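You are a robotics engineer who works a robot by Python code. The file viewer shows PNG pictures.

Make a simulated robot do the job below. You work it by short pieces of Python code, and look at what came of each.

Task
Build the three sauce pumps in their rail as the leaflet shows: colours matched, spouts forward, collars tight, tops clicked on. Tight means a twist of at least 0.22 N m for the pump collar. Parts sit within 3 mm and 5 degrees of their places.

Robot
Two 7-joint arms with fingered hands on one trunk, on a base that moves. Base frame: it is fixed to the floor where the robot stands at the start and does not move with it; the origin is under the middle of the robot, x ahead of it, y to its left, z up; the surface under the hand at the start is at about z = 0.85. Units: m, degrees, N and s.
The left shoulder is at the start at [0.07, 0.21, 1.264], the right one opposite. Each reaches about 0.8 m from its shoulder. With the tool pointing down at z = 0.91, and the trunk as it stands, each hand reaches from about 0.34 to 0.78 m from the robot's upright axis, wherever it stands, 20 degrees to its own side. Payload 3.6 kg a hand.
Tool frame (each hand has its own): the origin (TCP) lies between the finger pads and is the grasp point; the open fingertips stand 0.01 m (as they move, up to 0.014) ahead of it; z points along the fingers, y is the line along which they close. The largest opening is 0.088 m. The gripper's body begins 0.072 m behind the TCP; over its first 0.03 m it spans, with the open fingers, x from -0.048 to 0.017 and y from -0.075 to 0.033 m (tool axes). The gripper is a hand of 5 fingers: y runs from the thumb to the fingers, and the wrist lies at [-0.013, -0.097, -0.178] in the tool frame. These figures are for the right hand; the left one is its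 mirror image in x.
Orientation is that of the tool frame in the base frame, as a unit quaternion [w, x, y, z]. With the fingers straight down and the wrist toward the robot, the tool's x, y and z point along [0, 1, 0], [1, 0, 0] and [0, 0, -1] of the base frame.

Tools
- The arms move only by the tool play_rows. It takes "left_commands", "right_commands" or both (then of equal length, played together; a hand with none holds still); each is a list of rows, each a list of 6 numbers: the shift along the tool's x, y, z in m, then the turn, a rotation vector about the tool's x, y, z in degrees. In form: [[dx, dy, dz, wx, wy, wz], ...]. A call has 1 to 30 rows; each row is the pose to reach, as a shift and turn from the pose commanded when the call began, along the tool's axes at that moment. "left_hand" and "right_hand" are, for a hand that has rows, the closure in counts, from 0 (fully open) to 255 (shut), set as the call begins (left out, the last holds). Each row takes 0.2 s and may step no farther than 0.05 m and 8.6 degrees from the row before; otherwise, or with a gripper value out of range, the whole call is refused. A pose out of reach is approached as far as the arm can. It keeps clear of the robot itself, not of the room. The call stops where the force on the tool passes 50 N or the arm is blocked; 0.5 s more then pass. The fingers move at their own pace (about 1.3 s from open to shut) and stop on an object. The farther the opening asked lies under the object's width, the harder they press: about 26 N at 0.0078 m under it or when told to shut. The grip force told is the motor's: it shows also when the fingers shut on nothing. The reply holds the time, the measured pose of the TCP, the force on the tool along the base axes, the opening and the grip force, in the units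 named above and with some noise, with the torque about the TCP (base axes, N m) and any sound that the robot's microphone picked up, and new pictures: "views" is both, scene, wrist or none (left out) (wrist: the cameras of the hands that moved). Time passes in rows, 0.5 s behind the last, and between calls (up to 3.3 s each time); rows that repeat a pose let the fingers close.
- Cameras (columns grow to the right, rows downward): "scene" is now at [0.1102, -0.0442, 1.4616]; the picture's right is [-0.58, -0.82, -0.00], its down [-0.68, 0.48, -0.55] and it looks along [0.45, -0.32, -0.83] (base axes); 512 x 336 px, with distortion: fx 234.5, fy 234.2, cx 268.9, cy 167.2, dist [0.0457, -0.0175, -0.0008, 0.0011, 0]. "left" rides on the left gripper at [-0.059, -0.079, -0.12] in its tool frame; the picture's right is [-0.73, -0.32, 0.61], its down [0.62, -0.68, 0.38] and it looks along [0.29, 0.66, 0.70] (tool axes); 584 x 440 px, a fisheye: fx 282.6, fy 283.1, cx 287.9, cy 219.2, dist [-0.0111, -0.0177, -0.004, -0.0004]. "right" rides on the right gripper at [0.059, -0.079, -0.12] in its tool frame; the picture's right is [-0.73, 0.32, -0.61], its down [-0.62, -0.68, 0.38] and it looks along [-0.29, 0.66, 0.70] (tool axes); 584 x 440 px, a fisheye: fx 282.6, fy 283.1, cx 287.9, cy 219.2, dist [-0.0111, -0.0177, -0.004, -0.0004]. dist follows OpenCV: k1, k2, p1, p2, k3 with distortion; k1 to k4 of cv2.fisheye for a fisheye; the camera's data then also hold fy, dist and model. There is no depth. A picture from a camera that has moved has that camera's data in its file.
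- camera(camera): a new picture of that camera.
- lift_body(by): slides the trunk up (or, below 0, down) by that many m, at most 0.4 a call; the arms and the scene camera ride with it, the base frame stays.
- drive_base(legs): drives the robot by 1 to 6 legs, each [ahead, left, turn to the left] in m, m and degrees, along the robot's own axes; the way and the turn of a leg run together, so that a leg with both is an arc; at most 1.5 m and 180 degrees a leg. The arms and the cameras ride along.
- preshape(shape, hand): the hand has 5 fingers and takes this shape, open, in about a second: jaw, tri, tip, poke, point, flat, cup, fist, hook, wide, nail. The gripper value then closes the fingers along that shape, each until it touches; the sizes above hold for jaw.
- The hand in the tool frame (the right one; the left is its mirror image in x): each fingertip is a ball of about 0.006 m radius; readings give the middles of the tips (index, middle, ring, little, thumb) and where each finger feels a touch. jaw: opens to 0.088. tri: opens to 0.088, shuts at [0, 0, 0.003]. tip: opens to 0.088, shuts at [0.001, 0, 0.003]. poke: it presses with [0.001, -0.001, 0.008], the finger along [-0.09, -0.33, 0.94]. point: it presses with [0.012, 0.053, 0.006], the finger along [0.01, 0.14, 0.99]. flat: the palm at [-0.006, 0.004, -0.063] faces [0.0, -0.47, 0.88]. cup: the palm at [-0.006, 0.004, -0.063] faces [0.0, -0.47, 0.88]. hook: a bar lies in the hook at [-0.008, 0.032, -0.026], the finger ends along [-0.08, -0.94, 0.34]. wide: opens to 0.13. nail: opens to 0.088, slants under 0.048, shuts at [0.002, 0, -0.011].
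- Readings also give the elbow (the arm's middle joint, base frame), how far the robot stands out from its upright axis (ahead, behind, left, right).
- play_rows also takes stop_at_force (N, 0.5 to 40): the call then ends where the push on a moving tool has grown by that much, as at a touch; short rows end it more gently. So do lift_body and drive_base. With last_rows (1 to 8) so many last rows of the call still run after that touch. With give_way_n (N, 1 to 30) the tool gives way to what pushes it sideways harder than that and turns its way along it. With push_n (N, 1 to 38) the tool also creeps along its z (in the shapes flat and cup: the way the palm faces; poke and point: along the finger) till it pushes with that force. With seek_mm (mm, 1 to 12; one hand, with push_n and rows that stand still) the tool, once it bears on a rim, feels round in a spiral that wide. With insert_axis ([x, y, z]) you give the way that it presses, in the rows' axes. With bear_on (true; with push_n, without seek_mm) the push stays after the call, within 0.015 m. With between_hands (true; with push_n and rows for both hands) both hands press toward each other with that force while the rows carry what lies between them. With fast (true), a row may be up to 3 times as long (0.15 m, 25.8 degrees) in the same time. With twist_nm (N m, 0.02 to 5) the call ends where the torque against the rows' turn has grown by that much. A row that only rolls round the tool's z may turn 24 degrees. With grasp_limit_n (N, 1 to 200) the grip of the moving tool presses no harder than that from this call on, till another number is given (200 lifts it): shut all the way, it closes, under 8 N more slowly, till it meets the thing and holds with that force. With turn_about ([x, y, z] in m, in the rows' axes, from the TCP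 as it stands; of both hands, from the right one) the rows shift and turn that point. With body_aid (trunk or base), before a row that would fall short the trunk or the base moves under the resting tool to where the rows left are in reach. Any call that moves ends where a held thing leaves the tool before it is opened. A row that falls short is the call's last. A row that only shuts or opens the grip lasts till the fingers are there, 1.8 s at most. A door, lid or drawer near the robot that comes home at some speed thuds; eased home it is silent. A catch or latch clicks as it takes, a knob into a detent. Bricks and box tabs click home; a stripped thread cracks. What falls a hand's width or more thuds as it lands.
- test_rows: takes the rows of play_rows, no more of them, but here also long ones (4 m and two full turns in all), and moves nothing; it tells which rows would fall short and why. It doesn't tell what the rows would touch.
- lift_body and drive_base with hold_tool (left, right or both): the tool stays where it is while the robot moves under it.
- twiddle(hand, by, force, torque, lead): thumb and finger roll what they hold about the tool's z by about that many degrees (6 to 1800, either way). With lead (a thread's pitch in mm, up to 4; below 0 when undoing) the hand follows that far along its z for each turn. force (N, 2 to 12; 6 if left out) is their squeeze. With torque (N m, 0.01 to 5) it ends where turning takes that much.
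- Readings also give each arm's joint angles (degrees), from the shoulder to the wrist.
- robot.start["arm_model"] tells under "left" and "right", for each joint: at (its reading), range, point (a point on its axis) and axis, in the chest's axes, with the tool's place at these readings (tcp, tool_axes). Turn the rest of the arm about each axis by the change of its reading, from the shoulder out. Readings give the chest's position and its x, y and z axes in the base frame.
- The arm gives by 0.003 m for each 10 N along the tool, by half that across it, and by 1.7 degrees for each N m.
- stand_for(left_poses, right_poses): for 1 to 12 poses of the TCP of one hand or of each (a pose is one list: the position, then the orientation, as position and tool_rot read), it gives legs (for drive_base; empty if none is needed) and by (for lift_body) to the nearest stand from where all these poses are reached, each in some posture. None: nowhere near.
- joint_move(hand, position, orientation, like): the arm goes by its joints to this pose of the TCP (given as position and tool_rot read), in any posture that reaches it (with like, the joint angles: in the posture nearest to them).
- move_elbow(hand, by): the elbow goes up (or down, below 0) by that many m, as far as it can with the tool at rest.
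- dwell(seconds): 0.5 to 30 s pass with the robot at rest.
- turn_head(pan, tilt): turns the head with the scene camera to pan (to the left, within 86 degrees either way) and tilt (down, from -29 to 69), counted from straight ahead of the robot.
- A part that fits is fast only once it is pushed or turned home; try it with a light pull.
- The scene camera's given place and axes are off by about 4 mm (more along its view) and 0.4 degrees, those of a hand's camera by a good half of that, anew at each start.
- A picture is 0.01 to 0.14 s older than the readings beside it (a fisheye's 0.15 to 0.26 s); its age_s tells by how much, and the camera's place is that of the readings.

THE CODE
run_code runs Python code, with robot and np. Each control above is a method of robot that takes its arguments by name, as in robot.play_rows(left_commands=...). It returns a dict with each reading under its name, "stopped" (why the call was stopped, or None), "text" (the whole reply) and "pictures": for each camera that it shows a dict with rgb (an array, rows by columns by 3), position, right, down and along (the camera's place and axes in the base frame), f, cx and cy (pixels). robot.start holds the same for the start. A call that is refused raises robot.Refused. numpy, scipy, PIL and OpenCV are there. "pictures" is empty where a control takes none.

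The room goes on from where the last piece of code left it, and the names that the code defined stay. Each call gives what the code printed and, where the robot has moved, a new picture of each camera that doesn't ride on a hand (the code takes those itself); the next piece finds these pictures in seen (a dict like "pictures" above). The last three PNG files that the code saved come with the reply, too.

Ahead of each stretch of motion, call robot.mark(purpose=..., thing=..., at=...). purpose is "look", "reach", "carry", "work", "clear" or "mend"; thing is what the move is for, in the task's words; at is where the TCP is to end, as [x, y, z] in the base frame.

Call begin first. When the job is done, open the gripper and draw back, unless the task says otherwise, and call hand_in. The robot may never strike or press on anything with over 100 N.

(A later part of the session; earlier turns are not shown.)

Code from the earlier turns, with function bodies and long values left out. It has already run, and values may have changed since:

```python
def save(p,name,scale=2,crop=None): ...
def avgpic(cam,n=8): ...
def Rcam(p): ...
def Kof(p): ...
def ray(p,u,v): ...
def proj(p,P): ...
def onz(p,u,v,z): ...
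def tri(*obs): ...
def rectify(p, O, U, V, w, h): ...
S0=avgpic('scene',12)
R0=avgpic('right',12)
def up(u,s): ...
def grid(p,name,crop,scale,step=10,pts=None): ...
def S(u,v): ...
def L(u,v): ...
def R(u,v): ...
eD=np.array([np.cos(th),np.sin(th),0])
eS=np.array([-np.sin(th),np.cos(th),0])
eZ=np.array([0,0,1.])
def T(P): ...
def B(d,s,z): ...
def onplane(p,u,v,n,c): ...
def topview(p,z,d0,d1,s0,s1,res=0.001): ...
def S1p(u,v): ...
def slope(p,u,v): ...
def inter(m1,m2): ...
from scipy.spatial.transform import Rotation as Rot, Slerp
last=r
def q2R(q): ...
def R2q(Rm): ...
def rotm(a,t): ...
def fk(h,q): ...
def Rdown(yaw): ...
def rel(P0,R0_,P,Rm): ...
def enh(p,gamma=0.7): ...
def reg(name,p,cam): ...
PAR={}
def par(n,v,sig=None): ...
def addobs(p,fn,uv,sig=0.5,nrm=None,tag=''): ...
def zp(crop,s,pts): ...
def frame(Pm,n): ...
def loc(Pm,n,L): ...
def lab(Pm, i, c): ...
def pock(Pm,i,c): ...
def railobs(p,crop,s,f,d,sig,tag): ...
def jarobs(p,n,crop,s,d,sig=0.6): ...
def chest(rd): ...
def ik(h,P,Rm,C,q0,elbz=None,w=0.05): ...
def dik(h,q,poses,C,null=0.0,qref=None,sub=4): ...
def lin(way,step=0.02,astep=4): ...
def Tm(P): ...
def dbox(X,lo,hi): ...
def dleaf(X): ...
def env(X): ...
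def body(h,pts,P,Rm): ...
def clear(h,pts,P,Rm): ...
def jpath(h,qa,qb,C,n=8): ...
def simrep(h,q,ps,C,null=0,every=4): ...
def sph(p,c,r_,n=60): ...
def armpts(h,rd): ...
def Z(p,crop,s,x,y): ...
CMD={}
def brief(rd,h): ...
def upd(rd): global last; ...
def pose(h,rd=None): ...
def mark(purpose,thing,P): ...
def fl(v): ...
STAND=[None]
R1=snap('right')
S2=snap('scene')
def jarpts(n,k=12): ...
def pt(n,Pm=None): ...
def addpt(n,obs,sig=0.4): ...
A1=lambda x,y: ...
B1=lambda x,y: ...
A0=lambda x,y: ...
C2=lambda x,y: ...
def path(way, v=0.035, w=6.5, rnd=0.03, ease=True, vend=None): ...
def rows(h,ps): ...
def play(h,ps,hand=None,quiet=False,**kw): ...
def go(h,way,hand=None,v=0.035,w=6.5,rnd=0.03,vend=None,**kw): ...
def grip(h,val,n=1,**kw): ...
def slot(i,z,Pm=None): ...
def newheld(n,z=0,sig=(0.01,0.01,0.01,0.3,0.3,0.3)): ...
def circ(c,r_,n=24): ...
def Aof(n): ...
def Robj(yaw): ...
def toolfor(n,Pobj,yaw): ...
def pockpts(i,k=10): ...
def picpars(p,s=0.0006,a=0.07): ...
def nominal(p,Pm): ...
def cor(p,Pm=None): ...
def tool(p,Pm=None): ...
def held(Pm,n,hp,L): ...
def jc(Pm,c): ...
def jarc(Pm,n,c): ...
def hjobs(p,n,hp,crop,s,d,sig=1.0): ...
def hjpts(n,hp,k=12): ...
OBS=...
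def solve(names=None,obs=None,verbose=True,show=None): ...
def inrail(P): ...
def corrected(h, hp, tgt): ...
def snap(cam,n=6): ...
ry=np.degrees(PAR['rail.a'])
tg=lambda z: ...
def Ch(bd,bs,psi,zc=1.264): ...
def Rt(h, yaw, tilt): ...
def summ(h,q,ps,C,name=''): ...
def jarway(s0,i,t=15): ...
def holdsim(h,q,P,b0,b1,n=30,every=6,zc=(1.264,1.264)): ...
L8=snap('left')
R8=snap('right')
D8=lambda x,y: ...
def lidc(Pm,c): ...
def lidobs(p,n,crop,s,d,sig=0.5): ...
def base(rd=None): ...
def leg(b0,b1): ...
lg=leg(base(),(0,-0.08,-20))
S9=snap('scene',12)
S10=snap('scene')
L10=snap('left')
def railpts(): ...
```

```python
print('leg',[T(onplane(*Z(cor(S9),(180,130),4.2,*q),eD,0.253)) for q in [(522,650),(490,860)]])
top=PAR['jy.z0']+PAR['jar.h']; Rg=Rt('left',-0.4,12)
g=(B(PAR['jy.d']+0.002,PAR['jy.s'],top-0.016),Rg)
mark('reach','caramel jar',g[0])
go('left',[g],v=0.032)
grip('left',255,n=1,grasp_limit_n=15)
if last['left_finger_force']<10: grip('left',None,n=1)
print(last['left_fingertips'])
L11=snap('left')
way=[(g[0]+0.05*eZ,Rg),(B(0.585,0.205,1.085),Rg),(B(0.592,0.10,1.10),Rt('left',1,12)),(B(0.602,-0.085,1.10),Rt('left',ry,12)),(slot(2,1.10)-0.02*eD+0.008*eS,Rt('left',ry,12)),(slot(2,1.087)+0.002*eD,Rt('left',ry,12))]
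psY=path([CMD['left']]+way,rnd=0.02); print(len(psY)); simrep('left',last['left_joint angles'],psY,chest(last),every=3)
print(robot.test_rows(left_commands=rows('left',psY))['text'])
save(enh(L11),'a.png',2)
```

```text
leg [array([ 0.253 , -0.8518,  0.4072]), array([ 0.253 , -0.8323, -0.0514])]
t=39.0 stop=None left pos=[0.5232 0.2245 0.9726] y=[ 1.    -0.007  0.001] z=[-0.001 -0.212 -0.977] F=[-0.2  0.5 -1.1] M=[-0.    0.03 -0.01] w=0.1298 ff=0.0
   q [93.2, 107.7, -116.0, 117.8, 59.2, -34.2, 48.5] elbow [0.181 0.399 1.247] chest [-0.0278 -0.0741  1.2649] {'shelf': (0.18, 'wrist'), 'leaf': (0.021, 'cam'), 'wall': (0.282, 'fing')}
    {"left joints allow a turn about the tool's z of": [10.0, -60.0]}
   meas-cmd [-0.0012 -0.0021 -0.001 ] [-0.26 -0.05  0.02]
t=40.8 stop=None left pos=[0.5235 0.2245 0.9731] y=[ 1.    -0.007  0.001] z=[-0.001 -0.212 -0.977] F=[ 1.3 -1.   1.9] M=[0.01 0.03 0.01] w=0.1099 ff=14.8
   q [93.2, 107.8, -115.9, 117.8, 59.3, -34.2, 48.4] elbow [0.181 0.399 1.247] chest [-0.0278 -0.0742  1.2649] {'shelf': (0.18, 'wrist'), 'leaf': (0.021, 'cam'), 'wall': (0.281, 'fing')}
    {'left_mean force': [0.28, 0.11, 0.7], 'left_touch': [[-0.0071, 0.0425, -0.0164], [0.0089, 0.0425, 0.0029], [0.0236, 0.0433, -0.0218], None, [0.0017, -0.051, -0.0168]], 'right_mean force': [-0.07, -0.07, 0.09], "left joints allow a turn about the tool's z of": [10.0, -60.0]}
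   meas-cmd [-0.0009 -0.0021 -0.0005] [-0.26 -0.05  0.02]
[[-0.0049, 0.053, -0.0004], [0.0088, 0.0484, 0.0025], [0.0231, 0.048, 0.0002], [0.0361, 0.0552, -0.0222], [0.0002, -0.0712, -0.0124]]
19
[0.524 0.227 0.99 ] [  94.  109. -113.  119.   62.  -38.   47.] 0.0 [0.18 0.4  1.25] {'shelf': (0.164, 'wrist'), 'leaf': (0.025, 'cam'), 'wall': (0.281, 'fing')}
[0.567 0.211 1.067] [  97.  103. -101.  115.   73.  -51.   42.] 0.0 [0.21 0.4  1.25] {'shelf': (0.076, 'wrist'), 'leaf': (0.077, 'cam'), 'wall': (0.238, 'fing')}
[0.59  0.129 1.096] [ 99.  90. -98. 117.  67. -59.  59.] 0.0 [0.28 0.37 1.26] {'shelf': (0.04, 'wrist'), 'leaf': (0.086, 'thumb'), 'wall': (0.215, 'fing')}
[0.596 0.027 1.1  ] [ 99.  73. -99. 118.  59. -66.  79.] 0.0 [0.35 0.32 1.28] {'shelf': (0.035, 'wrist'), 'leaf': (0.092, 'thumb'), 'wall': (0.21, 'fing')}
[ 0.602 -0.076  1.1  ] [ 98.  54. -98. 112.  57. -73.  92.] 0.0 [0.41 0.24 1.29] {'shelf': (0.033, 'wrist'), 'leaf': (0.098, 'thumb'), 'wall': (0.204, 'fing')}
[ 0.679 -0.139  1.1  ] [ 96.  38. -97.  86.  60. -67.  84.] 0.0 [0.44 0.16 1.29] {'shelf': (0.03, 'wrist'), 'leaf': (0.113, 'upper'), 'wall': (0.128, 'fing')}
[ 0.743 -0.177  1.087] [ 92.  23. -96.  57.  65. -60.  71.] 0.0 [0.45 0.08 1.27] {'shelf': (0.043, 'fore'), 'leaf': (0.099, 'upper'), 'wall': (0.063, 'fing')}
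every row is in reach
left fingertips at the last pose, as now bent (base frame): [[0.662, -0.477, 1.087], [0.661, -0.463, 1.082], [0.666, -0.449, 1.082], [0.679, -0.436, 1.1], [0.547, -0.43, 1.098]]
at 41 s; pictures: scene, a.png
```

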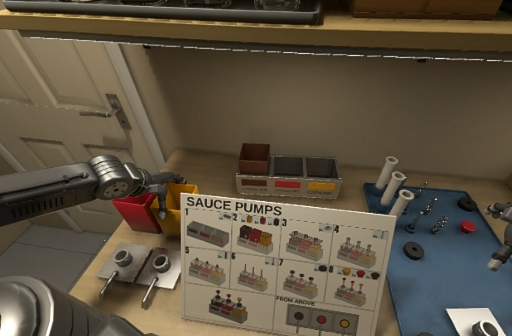

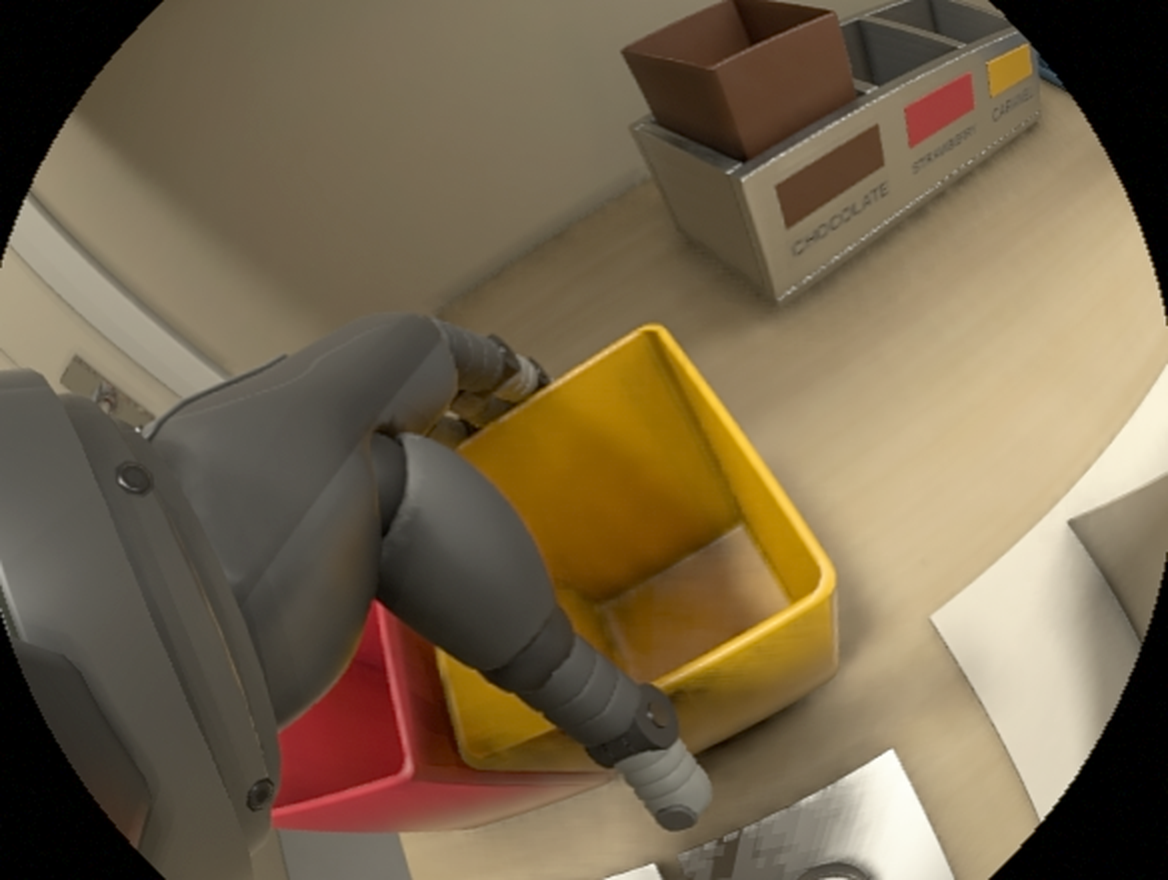

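```python
upd(robot.dwell(seconds=0.5)); brief(last,'left'); print(last['left_fingertips'])
L11=snap('left'); S11=snap('scene'); grid(enh(L11),'a.png',(200,150,440,430),4.5,20); grid(enh(S11),'b.png',(110,150,220,250),10)
```

```text
t=41.3 stop=None left pos=[0.523  0.2244 0.9745] y=[ 1.    -0.009  0.007] z=[ 0.005 -0.211 -0.977] F=[0.8 0.9 4.2] M=[-0.03 -0.15 -0.05] w=0.0958 ff=14.2
   q [93.3, 107.8, -115.8, 117.9, 59.3, -34.2, 48.4] elbow [0.181 0.399 1.247] chest [-0.0282 -0.074   1.2649] {'shelf': (0.179, 'wrist'), 'leaf': (0.021, 'cam'), 'wall': (0.282, 'fing')}
    {'left_mean force': [1.03, -0.2, 2.7], 'left_touch': [[-0.0058, 0.0416, -0.0148], [0.0086, 0.0409, 0.0041], [0.0236, 0.0418, 0.001], None, [-0.001, -0.0525, -0.0156]], 'right_mean force': [-0.05, -0.12, -0.43]}
[[-0.0056, 0.0514, 0.0021], [0.0097, 0.0453, 0.0042], [0.0231, 0.0475, 0.0008], [0.0359, 0.0551, -0.0213], [-0.0006, -0.0591, -0.0028]]
at 41 s; pictures: scene, a.png, b.png
```

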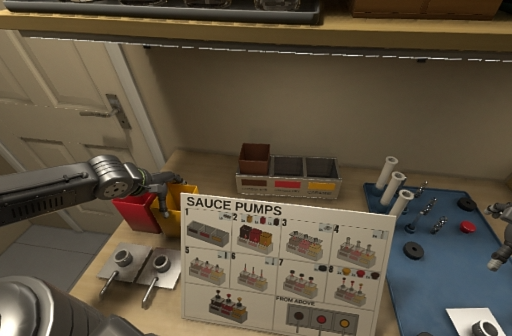

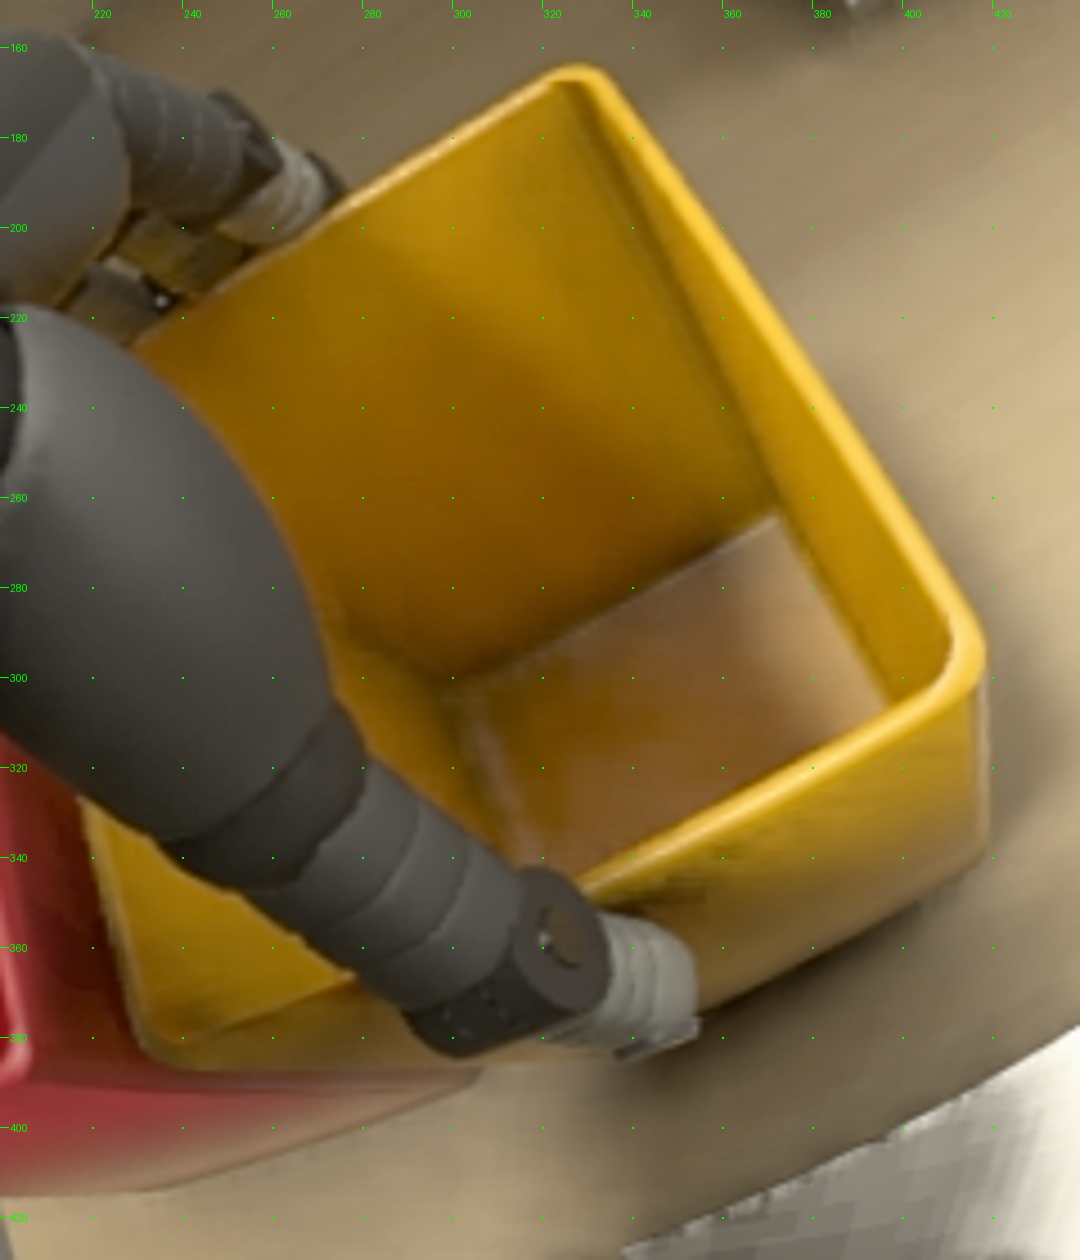

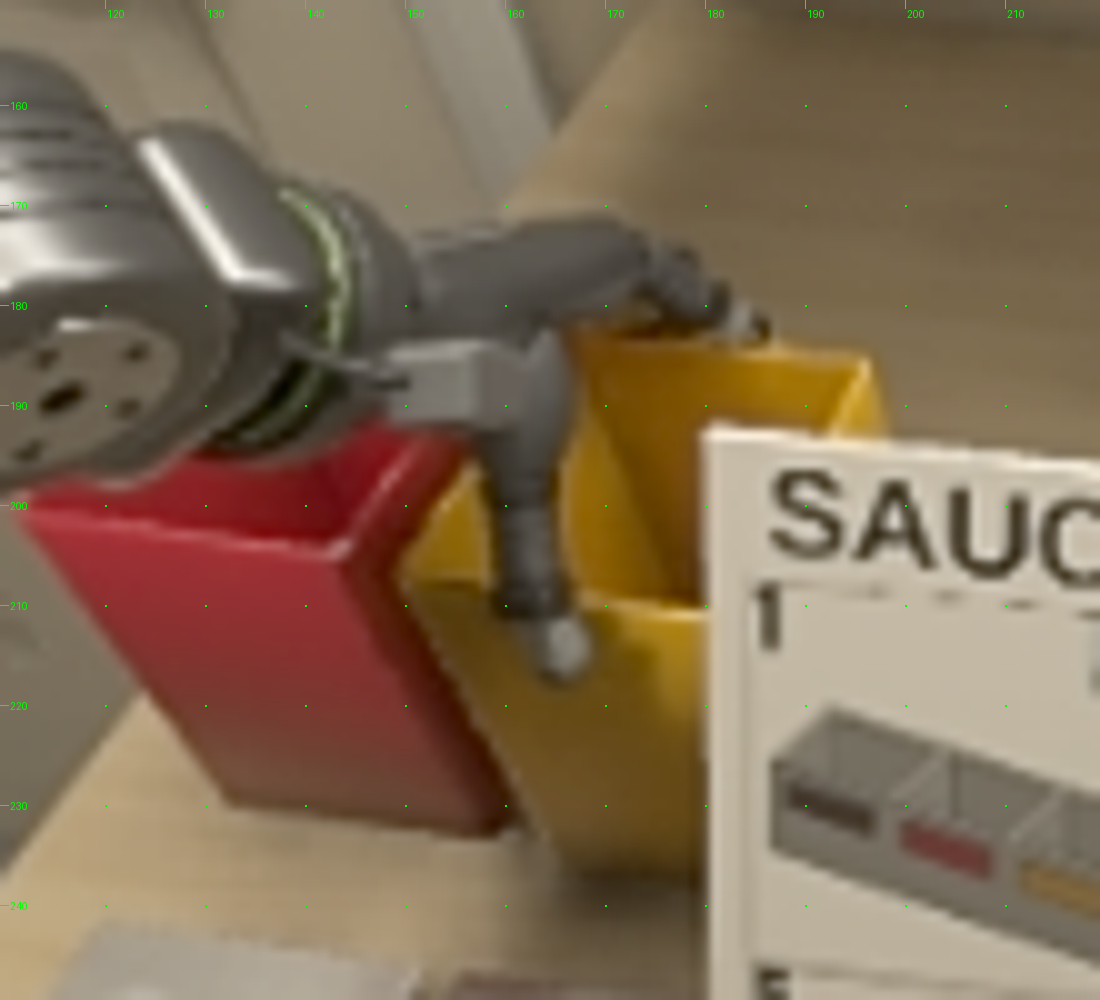

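```python
way=[(g[0]+0.05*eZ,Rg),(B(0.588,0.205,1.085),Rg),(B(0.595,0.10,1.10),Rt('left',1,12)),(B(0.605,-0.085,1.10),Rt('left',ry,12)),(slot(2,1.10)-0.015*eD+0.008*eS,Rt('left',ry,12)),(slot(2,1.088)+0.006*eD,Rt('left',ry,12))]
mark('carry','caramel jar',slot(2,0.99))
go('left',way,rnd=0.02)
L12=snap('left'); S12=snap('scene'); R12=snap('right')
grid(enh(cor(L12)),'a.png',(130,130,470,430),4,20,pockpts(2)); grid(enh(cor(S12)),'b.png',(260,100,370,210),10,10,pockpts(2)); grid(enh(cor(R12)),'c.png',(20,0,160,150),7,10,pockpts(2))
```

```text
t=45.8 stop=None left pos=[ 0.7465 -0.1816  1.088 ] y=[ 0.998  0.07  -0.001] z=[ 0.013 -0.206 -0.978] F=[-0.  -0.2 -1.1] M=[ 0.01 -0.02  0.01] w=0.0894 ff=15.2
   q [92.9, 23.1, -97.0, 56.9, 66.2, -59.4, 70.8] elbow [0.444 0.079 1.277] chest [-0.0285 -0.077   1.2648] {'shelf': (0.04, 'fore'), 'leaf': (0.101, 'upper'), 'wall': (0.06, 'fing')}
    {'left_touch': [[-0.0061, 0.0412, -0.0121], [0.0085, 0.0393, 0.005], [0.0225, 0.0407, 0.0008], None, [-0.0015, -0.0537, -0.0156]], "left joints allow a turn about the tool's z of": [70.0, -30.0]}
   meas-cmd [-0.0005 -0.0041  0.    ] [ 0.06  0.06 -0.12]
at 46 s; pictures: scene, a.png, b.png, c.png
```

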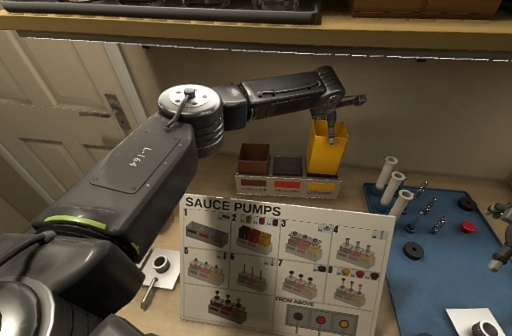

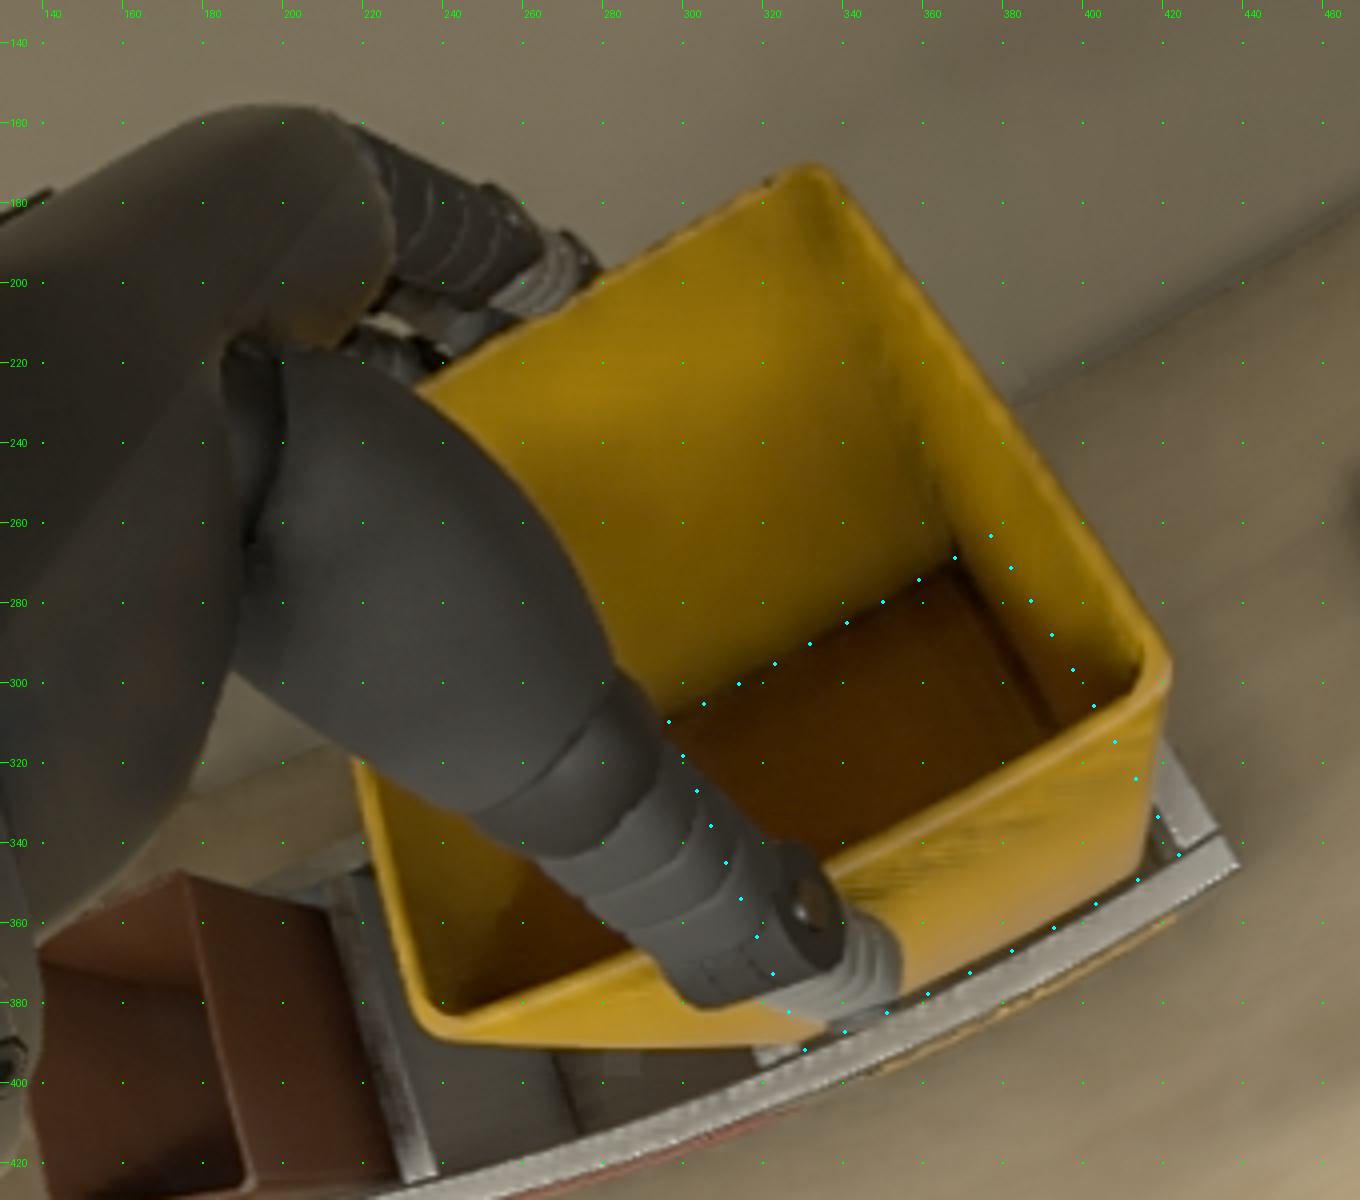

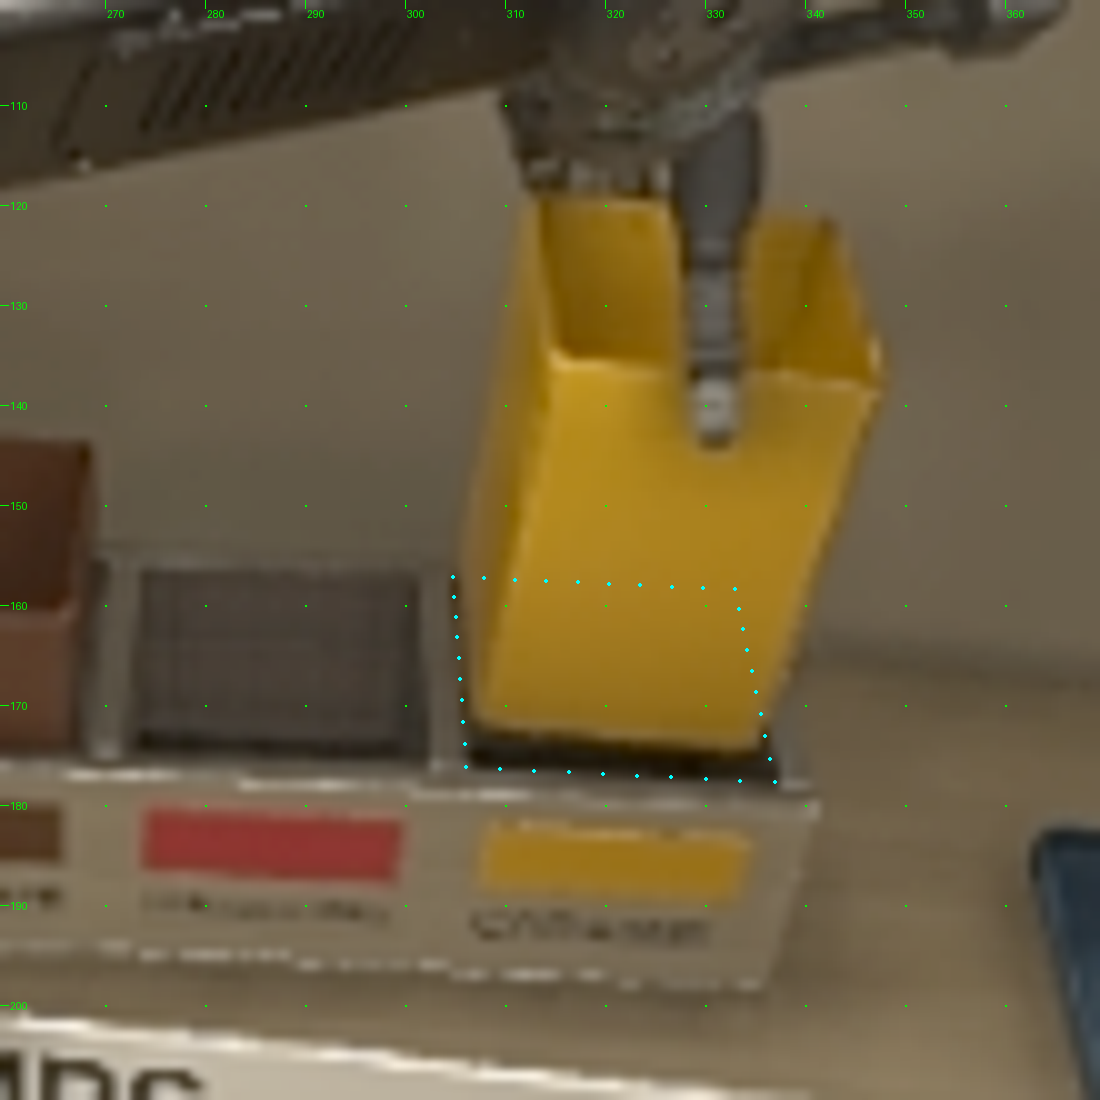

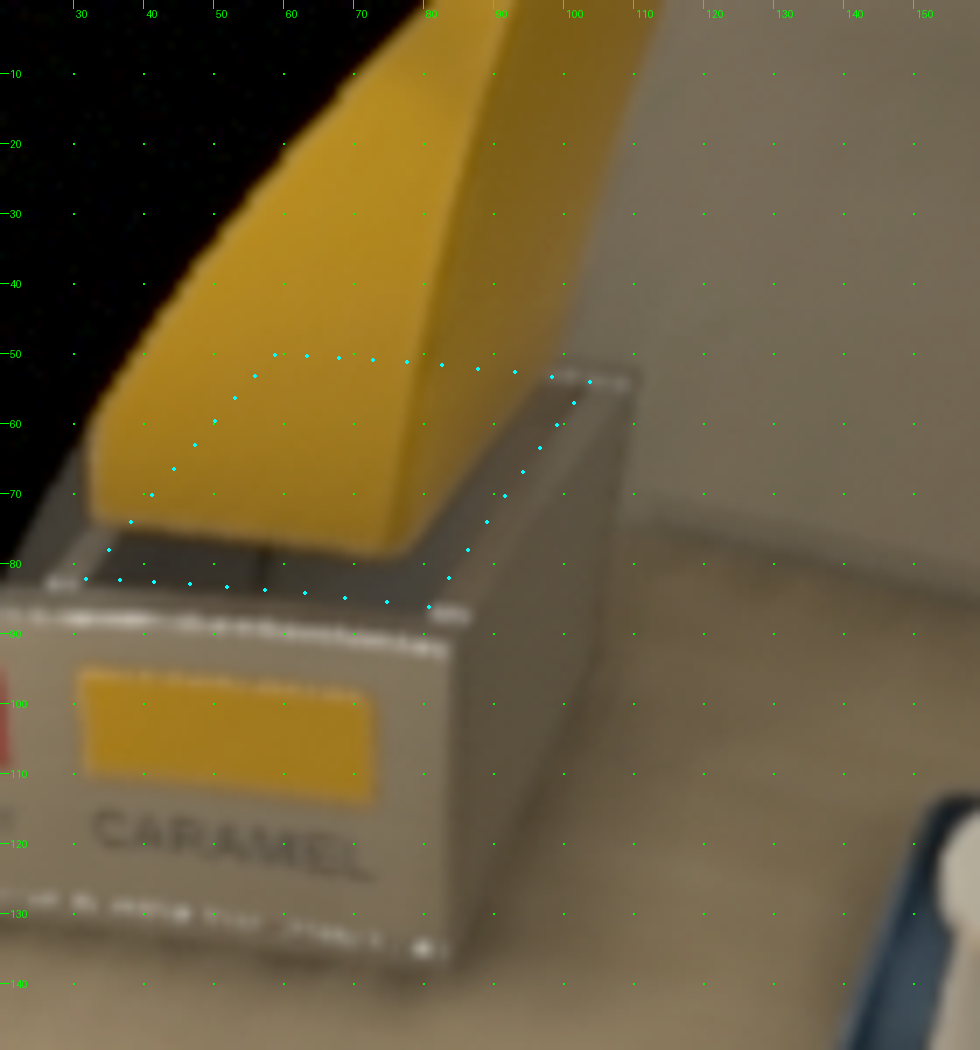

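```python
nm=newheld('hy',-0.014)
OBS+=[hjobs(L12,'hy',L12,(130,130),4,dict(tBR=(818,152),tFR=(1185,668),tFL=(422,1042),bFR=(1142,868)),1.0),
      hjobs(S12,'hy',L12,(260,100),10,dict(tBL=(527,192),tBR=(838,218),tFR=(888,385),tFL=(548,358),bFL=(477,727),bFR=(762,749)),0.5),
      hjobs(R12,'hy',L12,(20,0),7,dict(bFL=(88,520),bFR=(398,562)),0.6)]
railobs(L12,(130,130),4,pock,{'2FR':(1188,850),'2FL':(797,1047),'1FL':(437,1172),'1FR':(757,1062),'0FR':(402,1180)},0.8,'pock')
railobs(S12,(260,100),10,lab,{'1TL':(144,806),'1TR':(406,821),'1BR':(397,883),'1BL':(140,870),'2TL':(484,823),'2TR':(752,839),'2BR':(740,901),'2BL':(476,887)},0.35,'lab')
railobs(R12,(20,0),7,lab,{'2TL':(76,665),'2TR':(375,692),'2BR':(375,806),'2BL':(86,772)},0.4,'lab')
solve(show=['scene','left','right','rail','jar','hy','stB'])
def jarrep(n,hp,i):
    o=[0,(1-i)*PAR['rail.p'],0]; print('top',inrail(held(PAR,n,hp,[0,0,0]))-o,'bottom',inrail(held(PAR,n,hp,[0,0,-PAR['jar.h']]))-o, 'yaw',np.degrees(np.arctan2(*(inrail(held(PAR,n,hp,[1,0,0]))-inrail(held(PAR,n,hp,[0,0,0])))[0,1::-1])))
jarrep('hy',L12,2); ry=np.degrees(PAR['rail.a'])
print(T(tool(L12)[0]-CMD['left'][0]))
```

```text
R_6:lab=0.72 R0:l2=1.03 R_1:l2=0.88
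scene.tx=0.0007(1.6); scene.ty=0.0015(1.5); scene.tz=0.0055(1.1); scene.rx=-0.0022(2.0); scene.ry=-0.0016(1.9); scene.rz=-0.0054(1.2); left.tx=-0.0009(1.0); left.ty=0.0028(1.0); left.tz=0.0041(1.1); left.rx=-0.0042(1.8); left.ry=-0.0024(1.8); left.rz=-0.0025(1.4); right.tx=0.0024(0.9); right.ty=-0.0008(0.9); right.tz=-0.0025(1.0); right.rx=0.0008(1.5); right.ry=0.0045(1.6); right.rz=0.0050(1.2); rail.d=0.7334(1.0); rail.s=-0.0674(0.8); rail.a=0.0724(1.6); rail.p=0.1101(0.2); rail.w=0.0489(0.2); rail.b=0.0478(0.2); rail.h=0.9464(1.3); rail.lw=0.0420(0.1); rail.l1=0.9334(1.3); rail.l0=0.9039(1.3); rail.lf=0.0604(0.4); jar.w=0.0463(0.2); jar.b=0.0463(0.2); jar.h=0.1392(0.6); jar.t=0.0025(0.3); stB.x=-0.0001(1.4); stB.y=-0.0011(1.8); stB.a=0.0015(3.0); hy.x=-0.0020(1.0); hy.y=-0.0053(1.1); hy.z=-0.0114(1.3); hy.wx=0.0285(6.2); hy.wy=0.2661(5.3); hy.wz=-0.0048(5.4)
top [[-0.0002 -0.0044  1.0995]] bottom [[-0.0044  0.0033  0.9606]] yaw 0.20335207811688732
[-0.0002 -0.0042 -0.0001]
at 46 s; pictures: none, as the robot has not moved
```

```python
def blend(a,b,t): return (a[0]+(b[0]-a[0])*t, a[1]@Rot.from_rotvec(Rot.from_matrix(a[1].T@b[1]).as_rotvec()*t).as_matrix())
def seatjar(h,n,hp,i):
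    tg=lambda z: corrected(h,hp,toolfor(n,slot(i,z),ry))
    bot=held(PAR,n,hp,[0,0,-PAR['jar.h']])[0]; c=CMD[h]
    shifted=lambda z:(c[0]+slot(i,z-PAR['jar.h'])-bot,c[1])
    way=[blend(shifted(1.091),tg(1.091),0.3),blend(shifted(1.075),tg(1.075),0.5),tg(1.05),tg(1.011)]
    play(h,path([c]+way,v=0.018,rnd=0.005),quiet=True); print(last['stopped'],last[h+'_wrist_force'])
    if not last['stopped'] and last[h+'_wrist_force'][2]<1.5:
        play(h,[tg(z) for z in np.arange(1.008,0.995,-0.003)],stop_at_force=4)
    else: brief(last,h)
seatjar('left','hy',L12,2)
L13=snap('left'); S13=snap('scene'); jarrep('hy',L13,2)
grid(enh(cor(L13)),'a.png',(130,130,470,430),4,20,hjpts('hy',L13)); grid(enh(cor(S13)),'b.png',(230,110,370,210),9,10,hjpts('hy',L13))
```

```text
None [-0.2, -1.0, -1.9]
t=50.3 stop=stopped in row 5 (left hand): the force on the tool changed by as much as was asked; the commanded pose now lies on the row's line, as far along as the tool got left pos=[ 0.7451 -0.1763  0.9899] y=[0.997 0.072 0.027] z=[ 0.044 -0.258 -0.965] F=[ 0.7 -0.3  0.4] M=[-0.01  0.08  0.02] w=0.0897 ff=14.6
   q [83.1, 24.1, -99.4, 56.7, 57.4, -47.4, 79.1] elbow [0.443 0.085 1.226] chest [-0.0286 -0.077   1.2652] {'shelf': (0.101, 'upper'), 'leaf': (0.05, 'upper'), 'wall': (0.062, 'fing')}
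    {'left_touch': [[-0.0052, 0.0411, -0.0121], [0.0086, 0.0402, 0.0038], [0.0228, 0.0399, 0.0009], None, [-0.002, -0.0528, -0.0163]], "left joints allow a turn about the tool's z of": [30.0, -40.0], 'stopped in row 5 (left hand)': "the force on the tool changed by as much as was asked; the commanded pose now lies on the row's line, as far along as the tool got"}
   meas-cmd [0. 0. 0.] [0. 0. 0.]
top [[0.0004 0.0016 1.0007]] bottom [[-0.0001  0.0021  0.8615]] yaw 0.14198857837664178
at 50 s; pictures: scene, a.png, b.png
```

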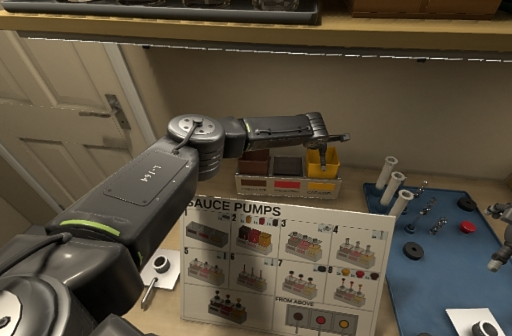

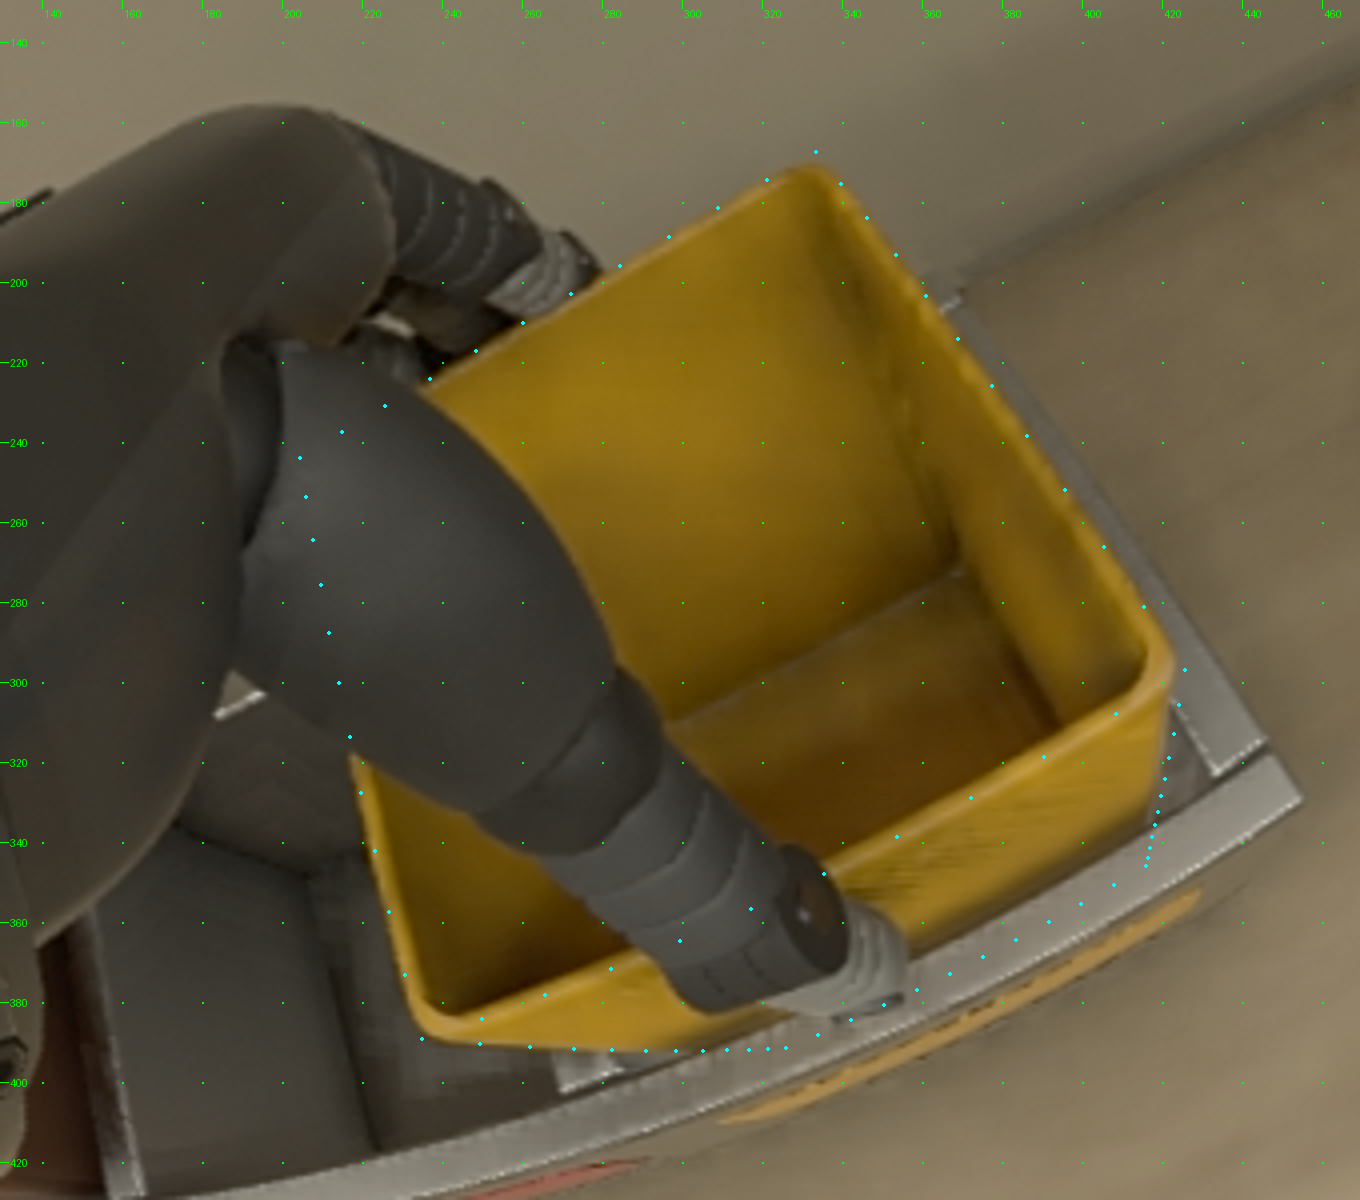

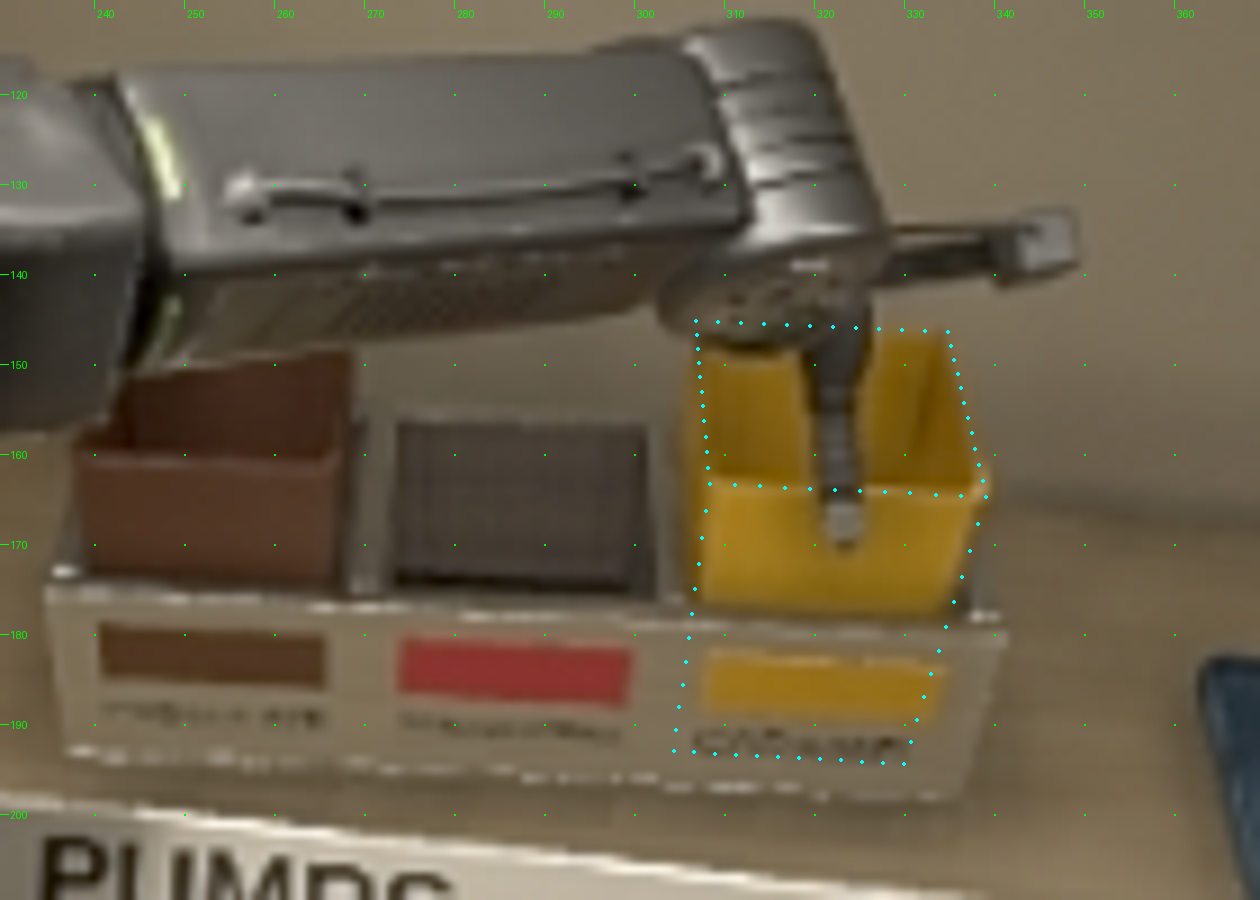

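```python
top=PAR['jr.z0']+PAR['jar.h']; Rg=Rt('left',-0.3,10)
g=(B(PAR['jr.d']+0.002,PAR['jr.s'],top-0.015),Rg)
c=CMD['left']
mark('clear','caramel jar',c[0]+0.06*eZ)
grip('left',10,quiet=True); print(last['left_width'])
way=[(c[0]+0.06*eZ,c[1]),(B(0.66,0.02,1.075),Rt('left',2,12)),(B(0.56,0.27,1.07),Rg),(g[0]+0.065*eZ,Rg),(g[0]+0.04*eZ,Rg)]
ps=path([c]+way,v=0.042,rnd=0.025); summ('left',last['left_joint angles'],ps,chest(last))
mark('reach','strawberry jar',g[0])
play('left',ps)
L14=snap('left'); S14=snap('scene')
grid(enh(cor(L14)),'a.png',(150,30,560,440),3,20,jarpts('jr')); grid(enh(cor(S14)),'b.png',(230,130,350,205),11,10)
```

```text
0.1278
 err 0.0 minmargin [72. 31. 39. 32. 77. 23. 93.] elb 58 {'shelf': (0.055, 'wrist'), 'leaf': (0.06, 'upper'), 'wall': (0.062, 'fing')} end [  97.  116. -108.  105.   87.  -41.   12.] [0.14 0.4  1.24]
t=56.7 stop=None left pos=[0.5267 0.336  1.0136] y=[ 1.    -0.004  0.006] z=[ 0.006 -0.171 -0.985] F=[ 0.  -0.1 -0.3] M=[-0.02 -0.01  0.  ] w=0.1257 ff=0.0
   q [96.7, 115.3, -108.3, 104.2, 86.8, -40.4, 11.9] elbow [0.143 0.402 1.245] chest [-0.0283 -0.0735  1.2682] {'shelf': (0.141, 'wrist'), 'leaf': (0.131, 'cam'), 'wall': (0.278, 'fing')}
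    {"left joints allow a turn about the tool's z of": [80.0, -70.0]}
   meas-cmd [ 0.0016  0.0005 -0.0009] [ 0.14 -0.37  0.07]
at 57 s; pictures: scene, a.png, b.png
```

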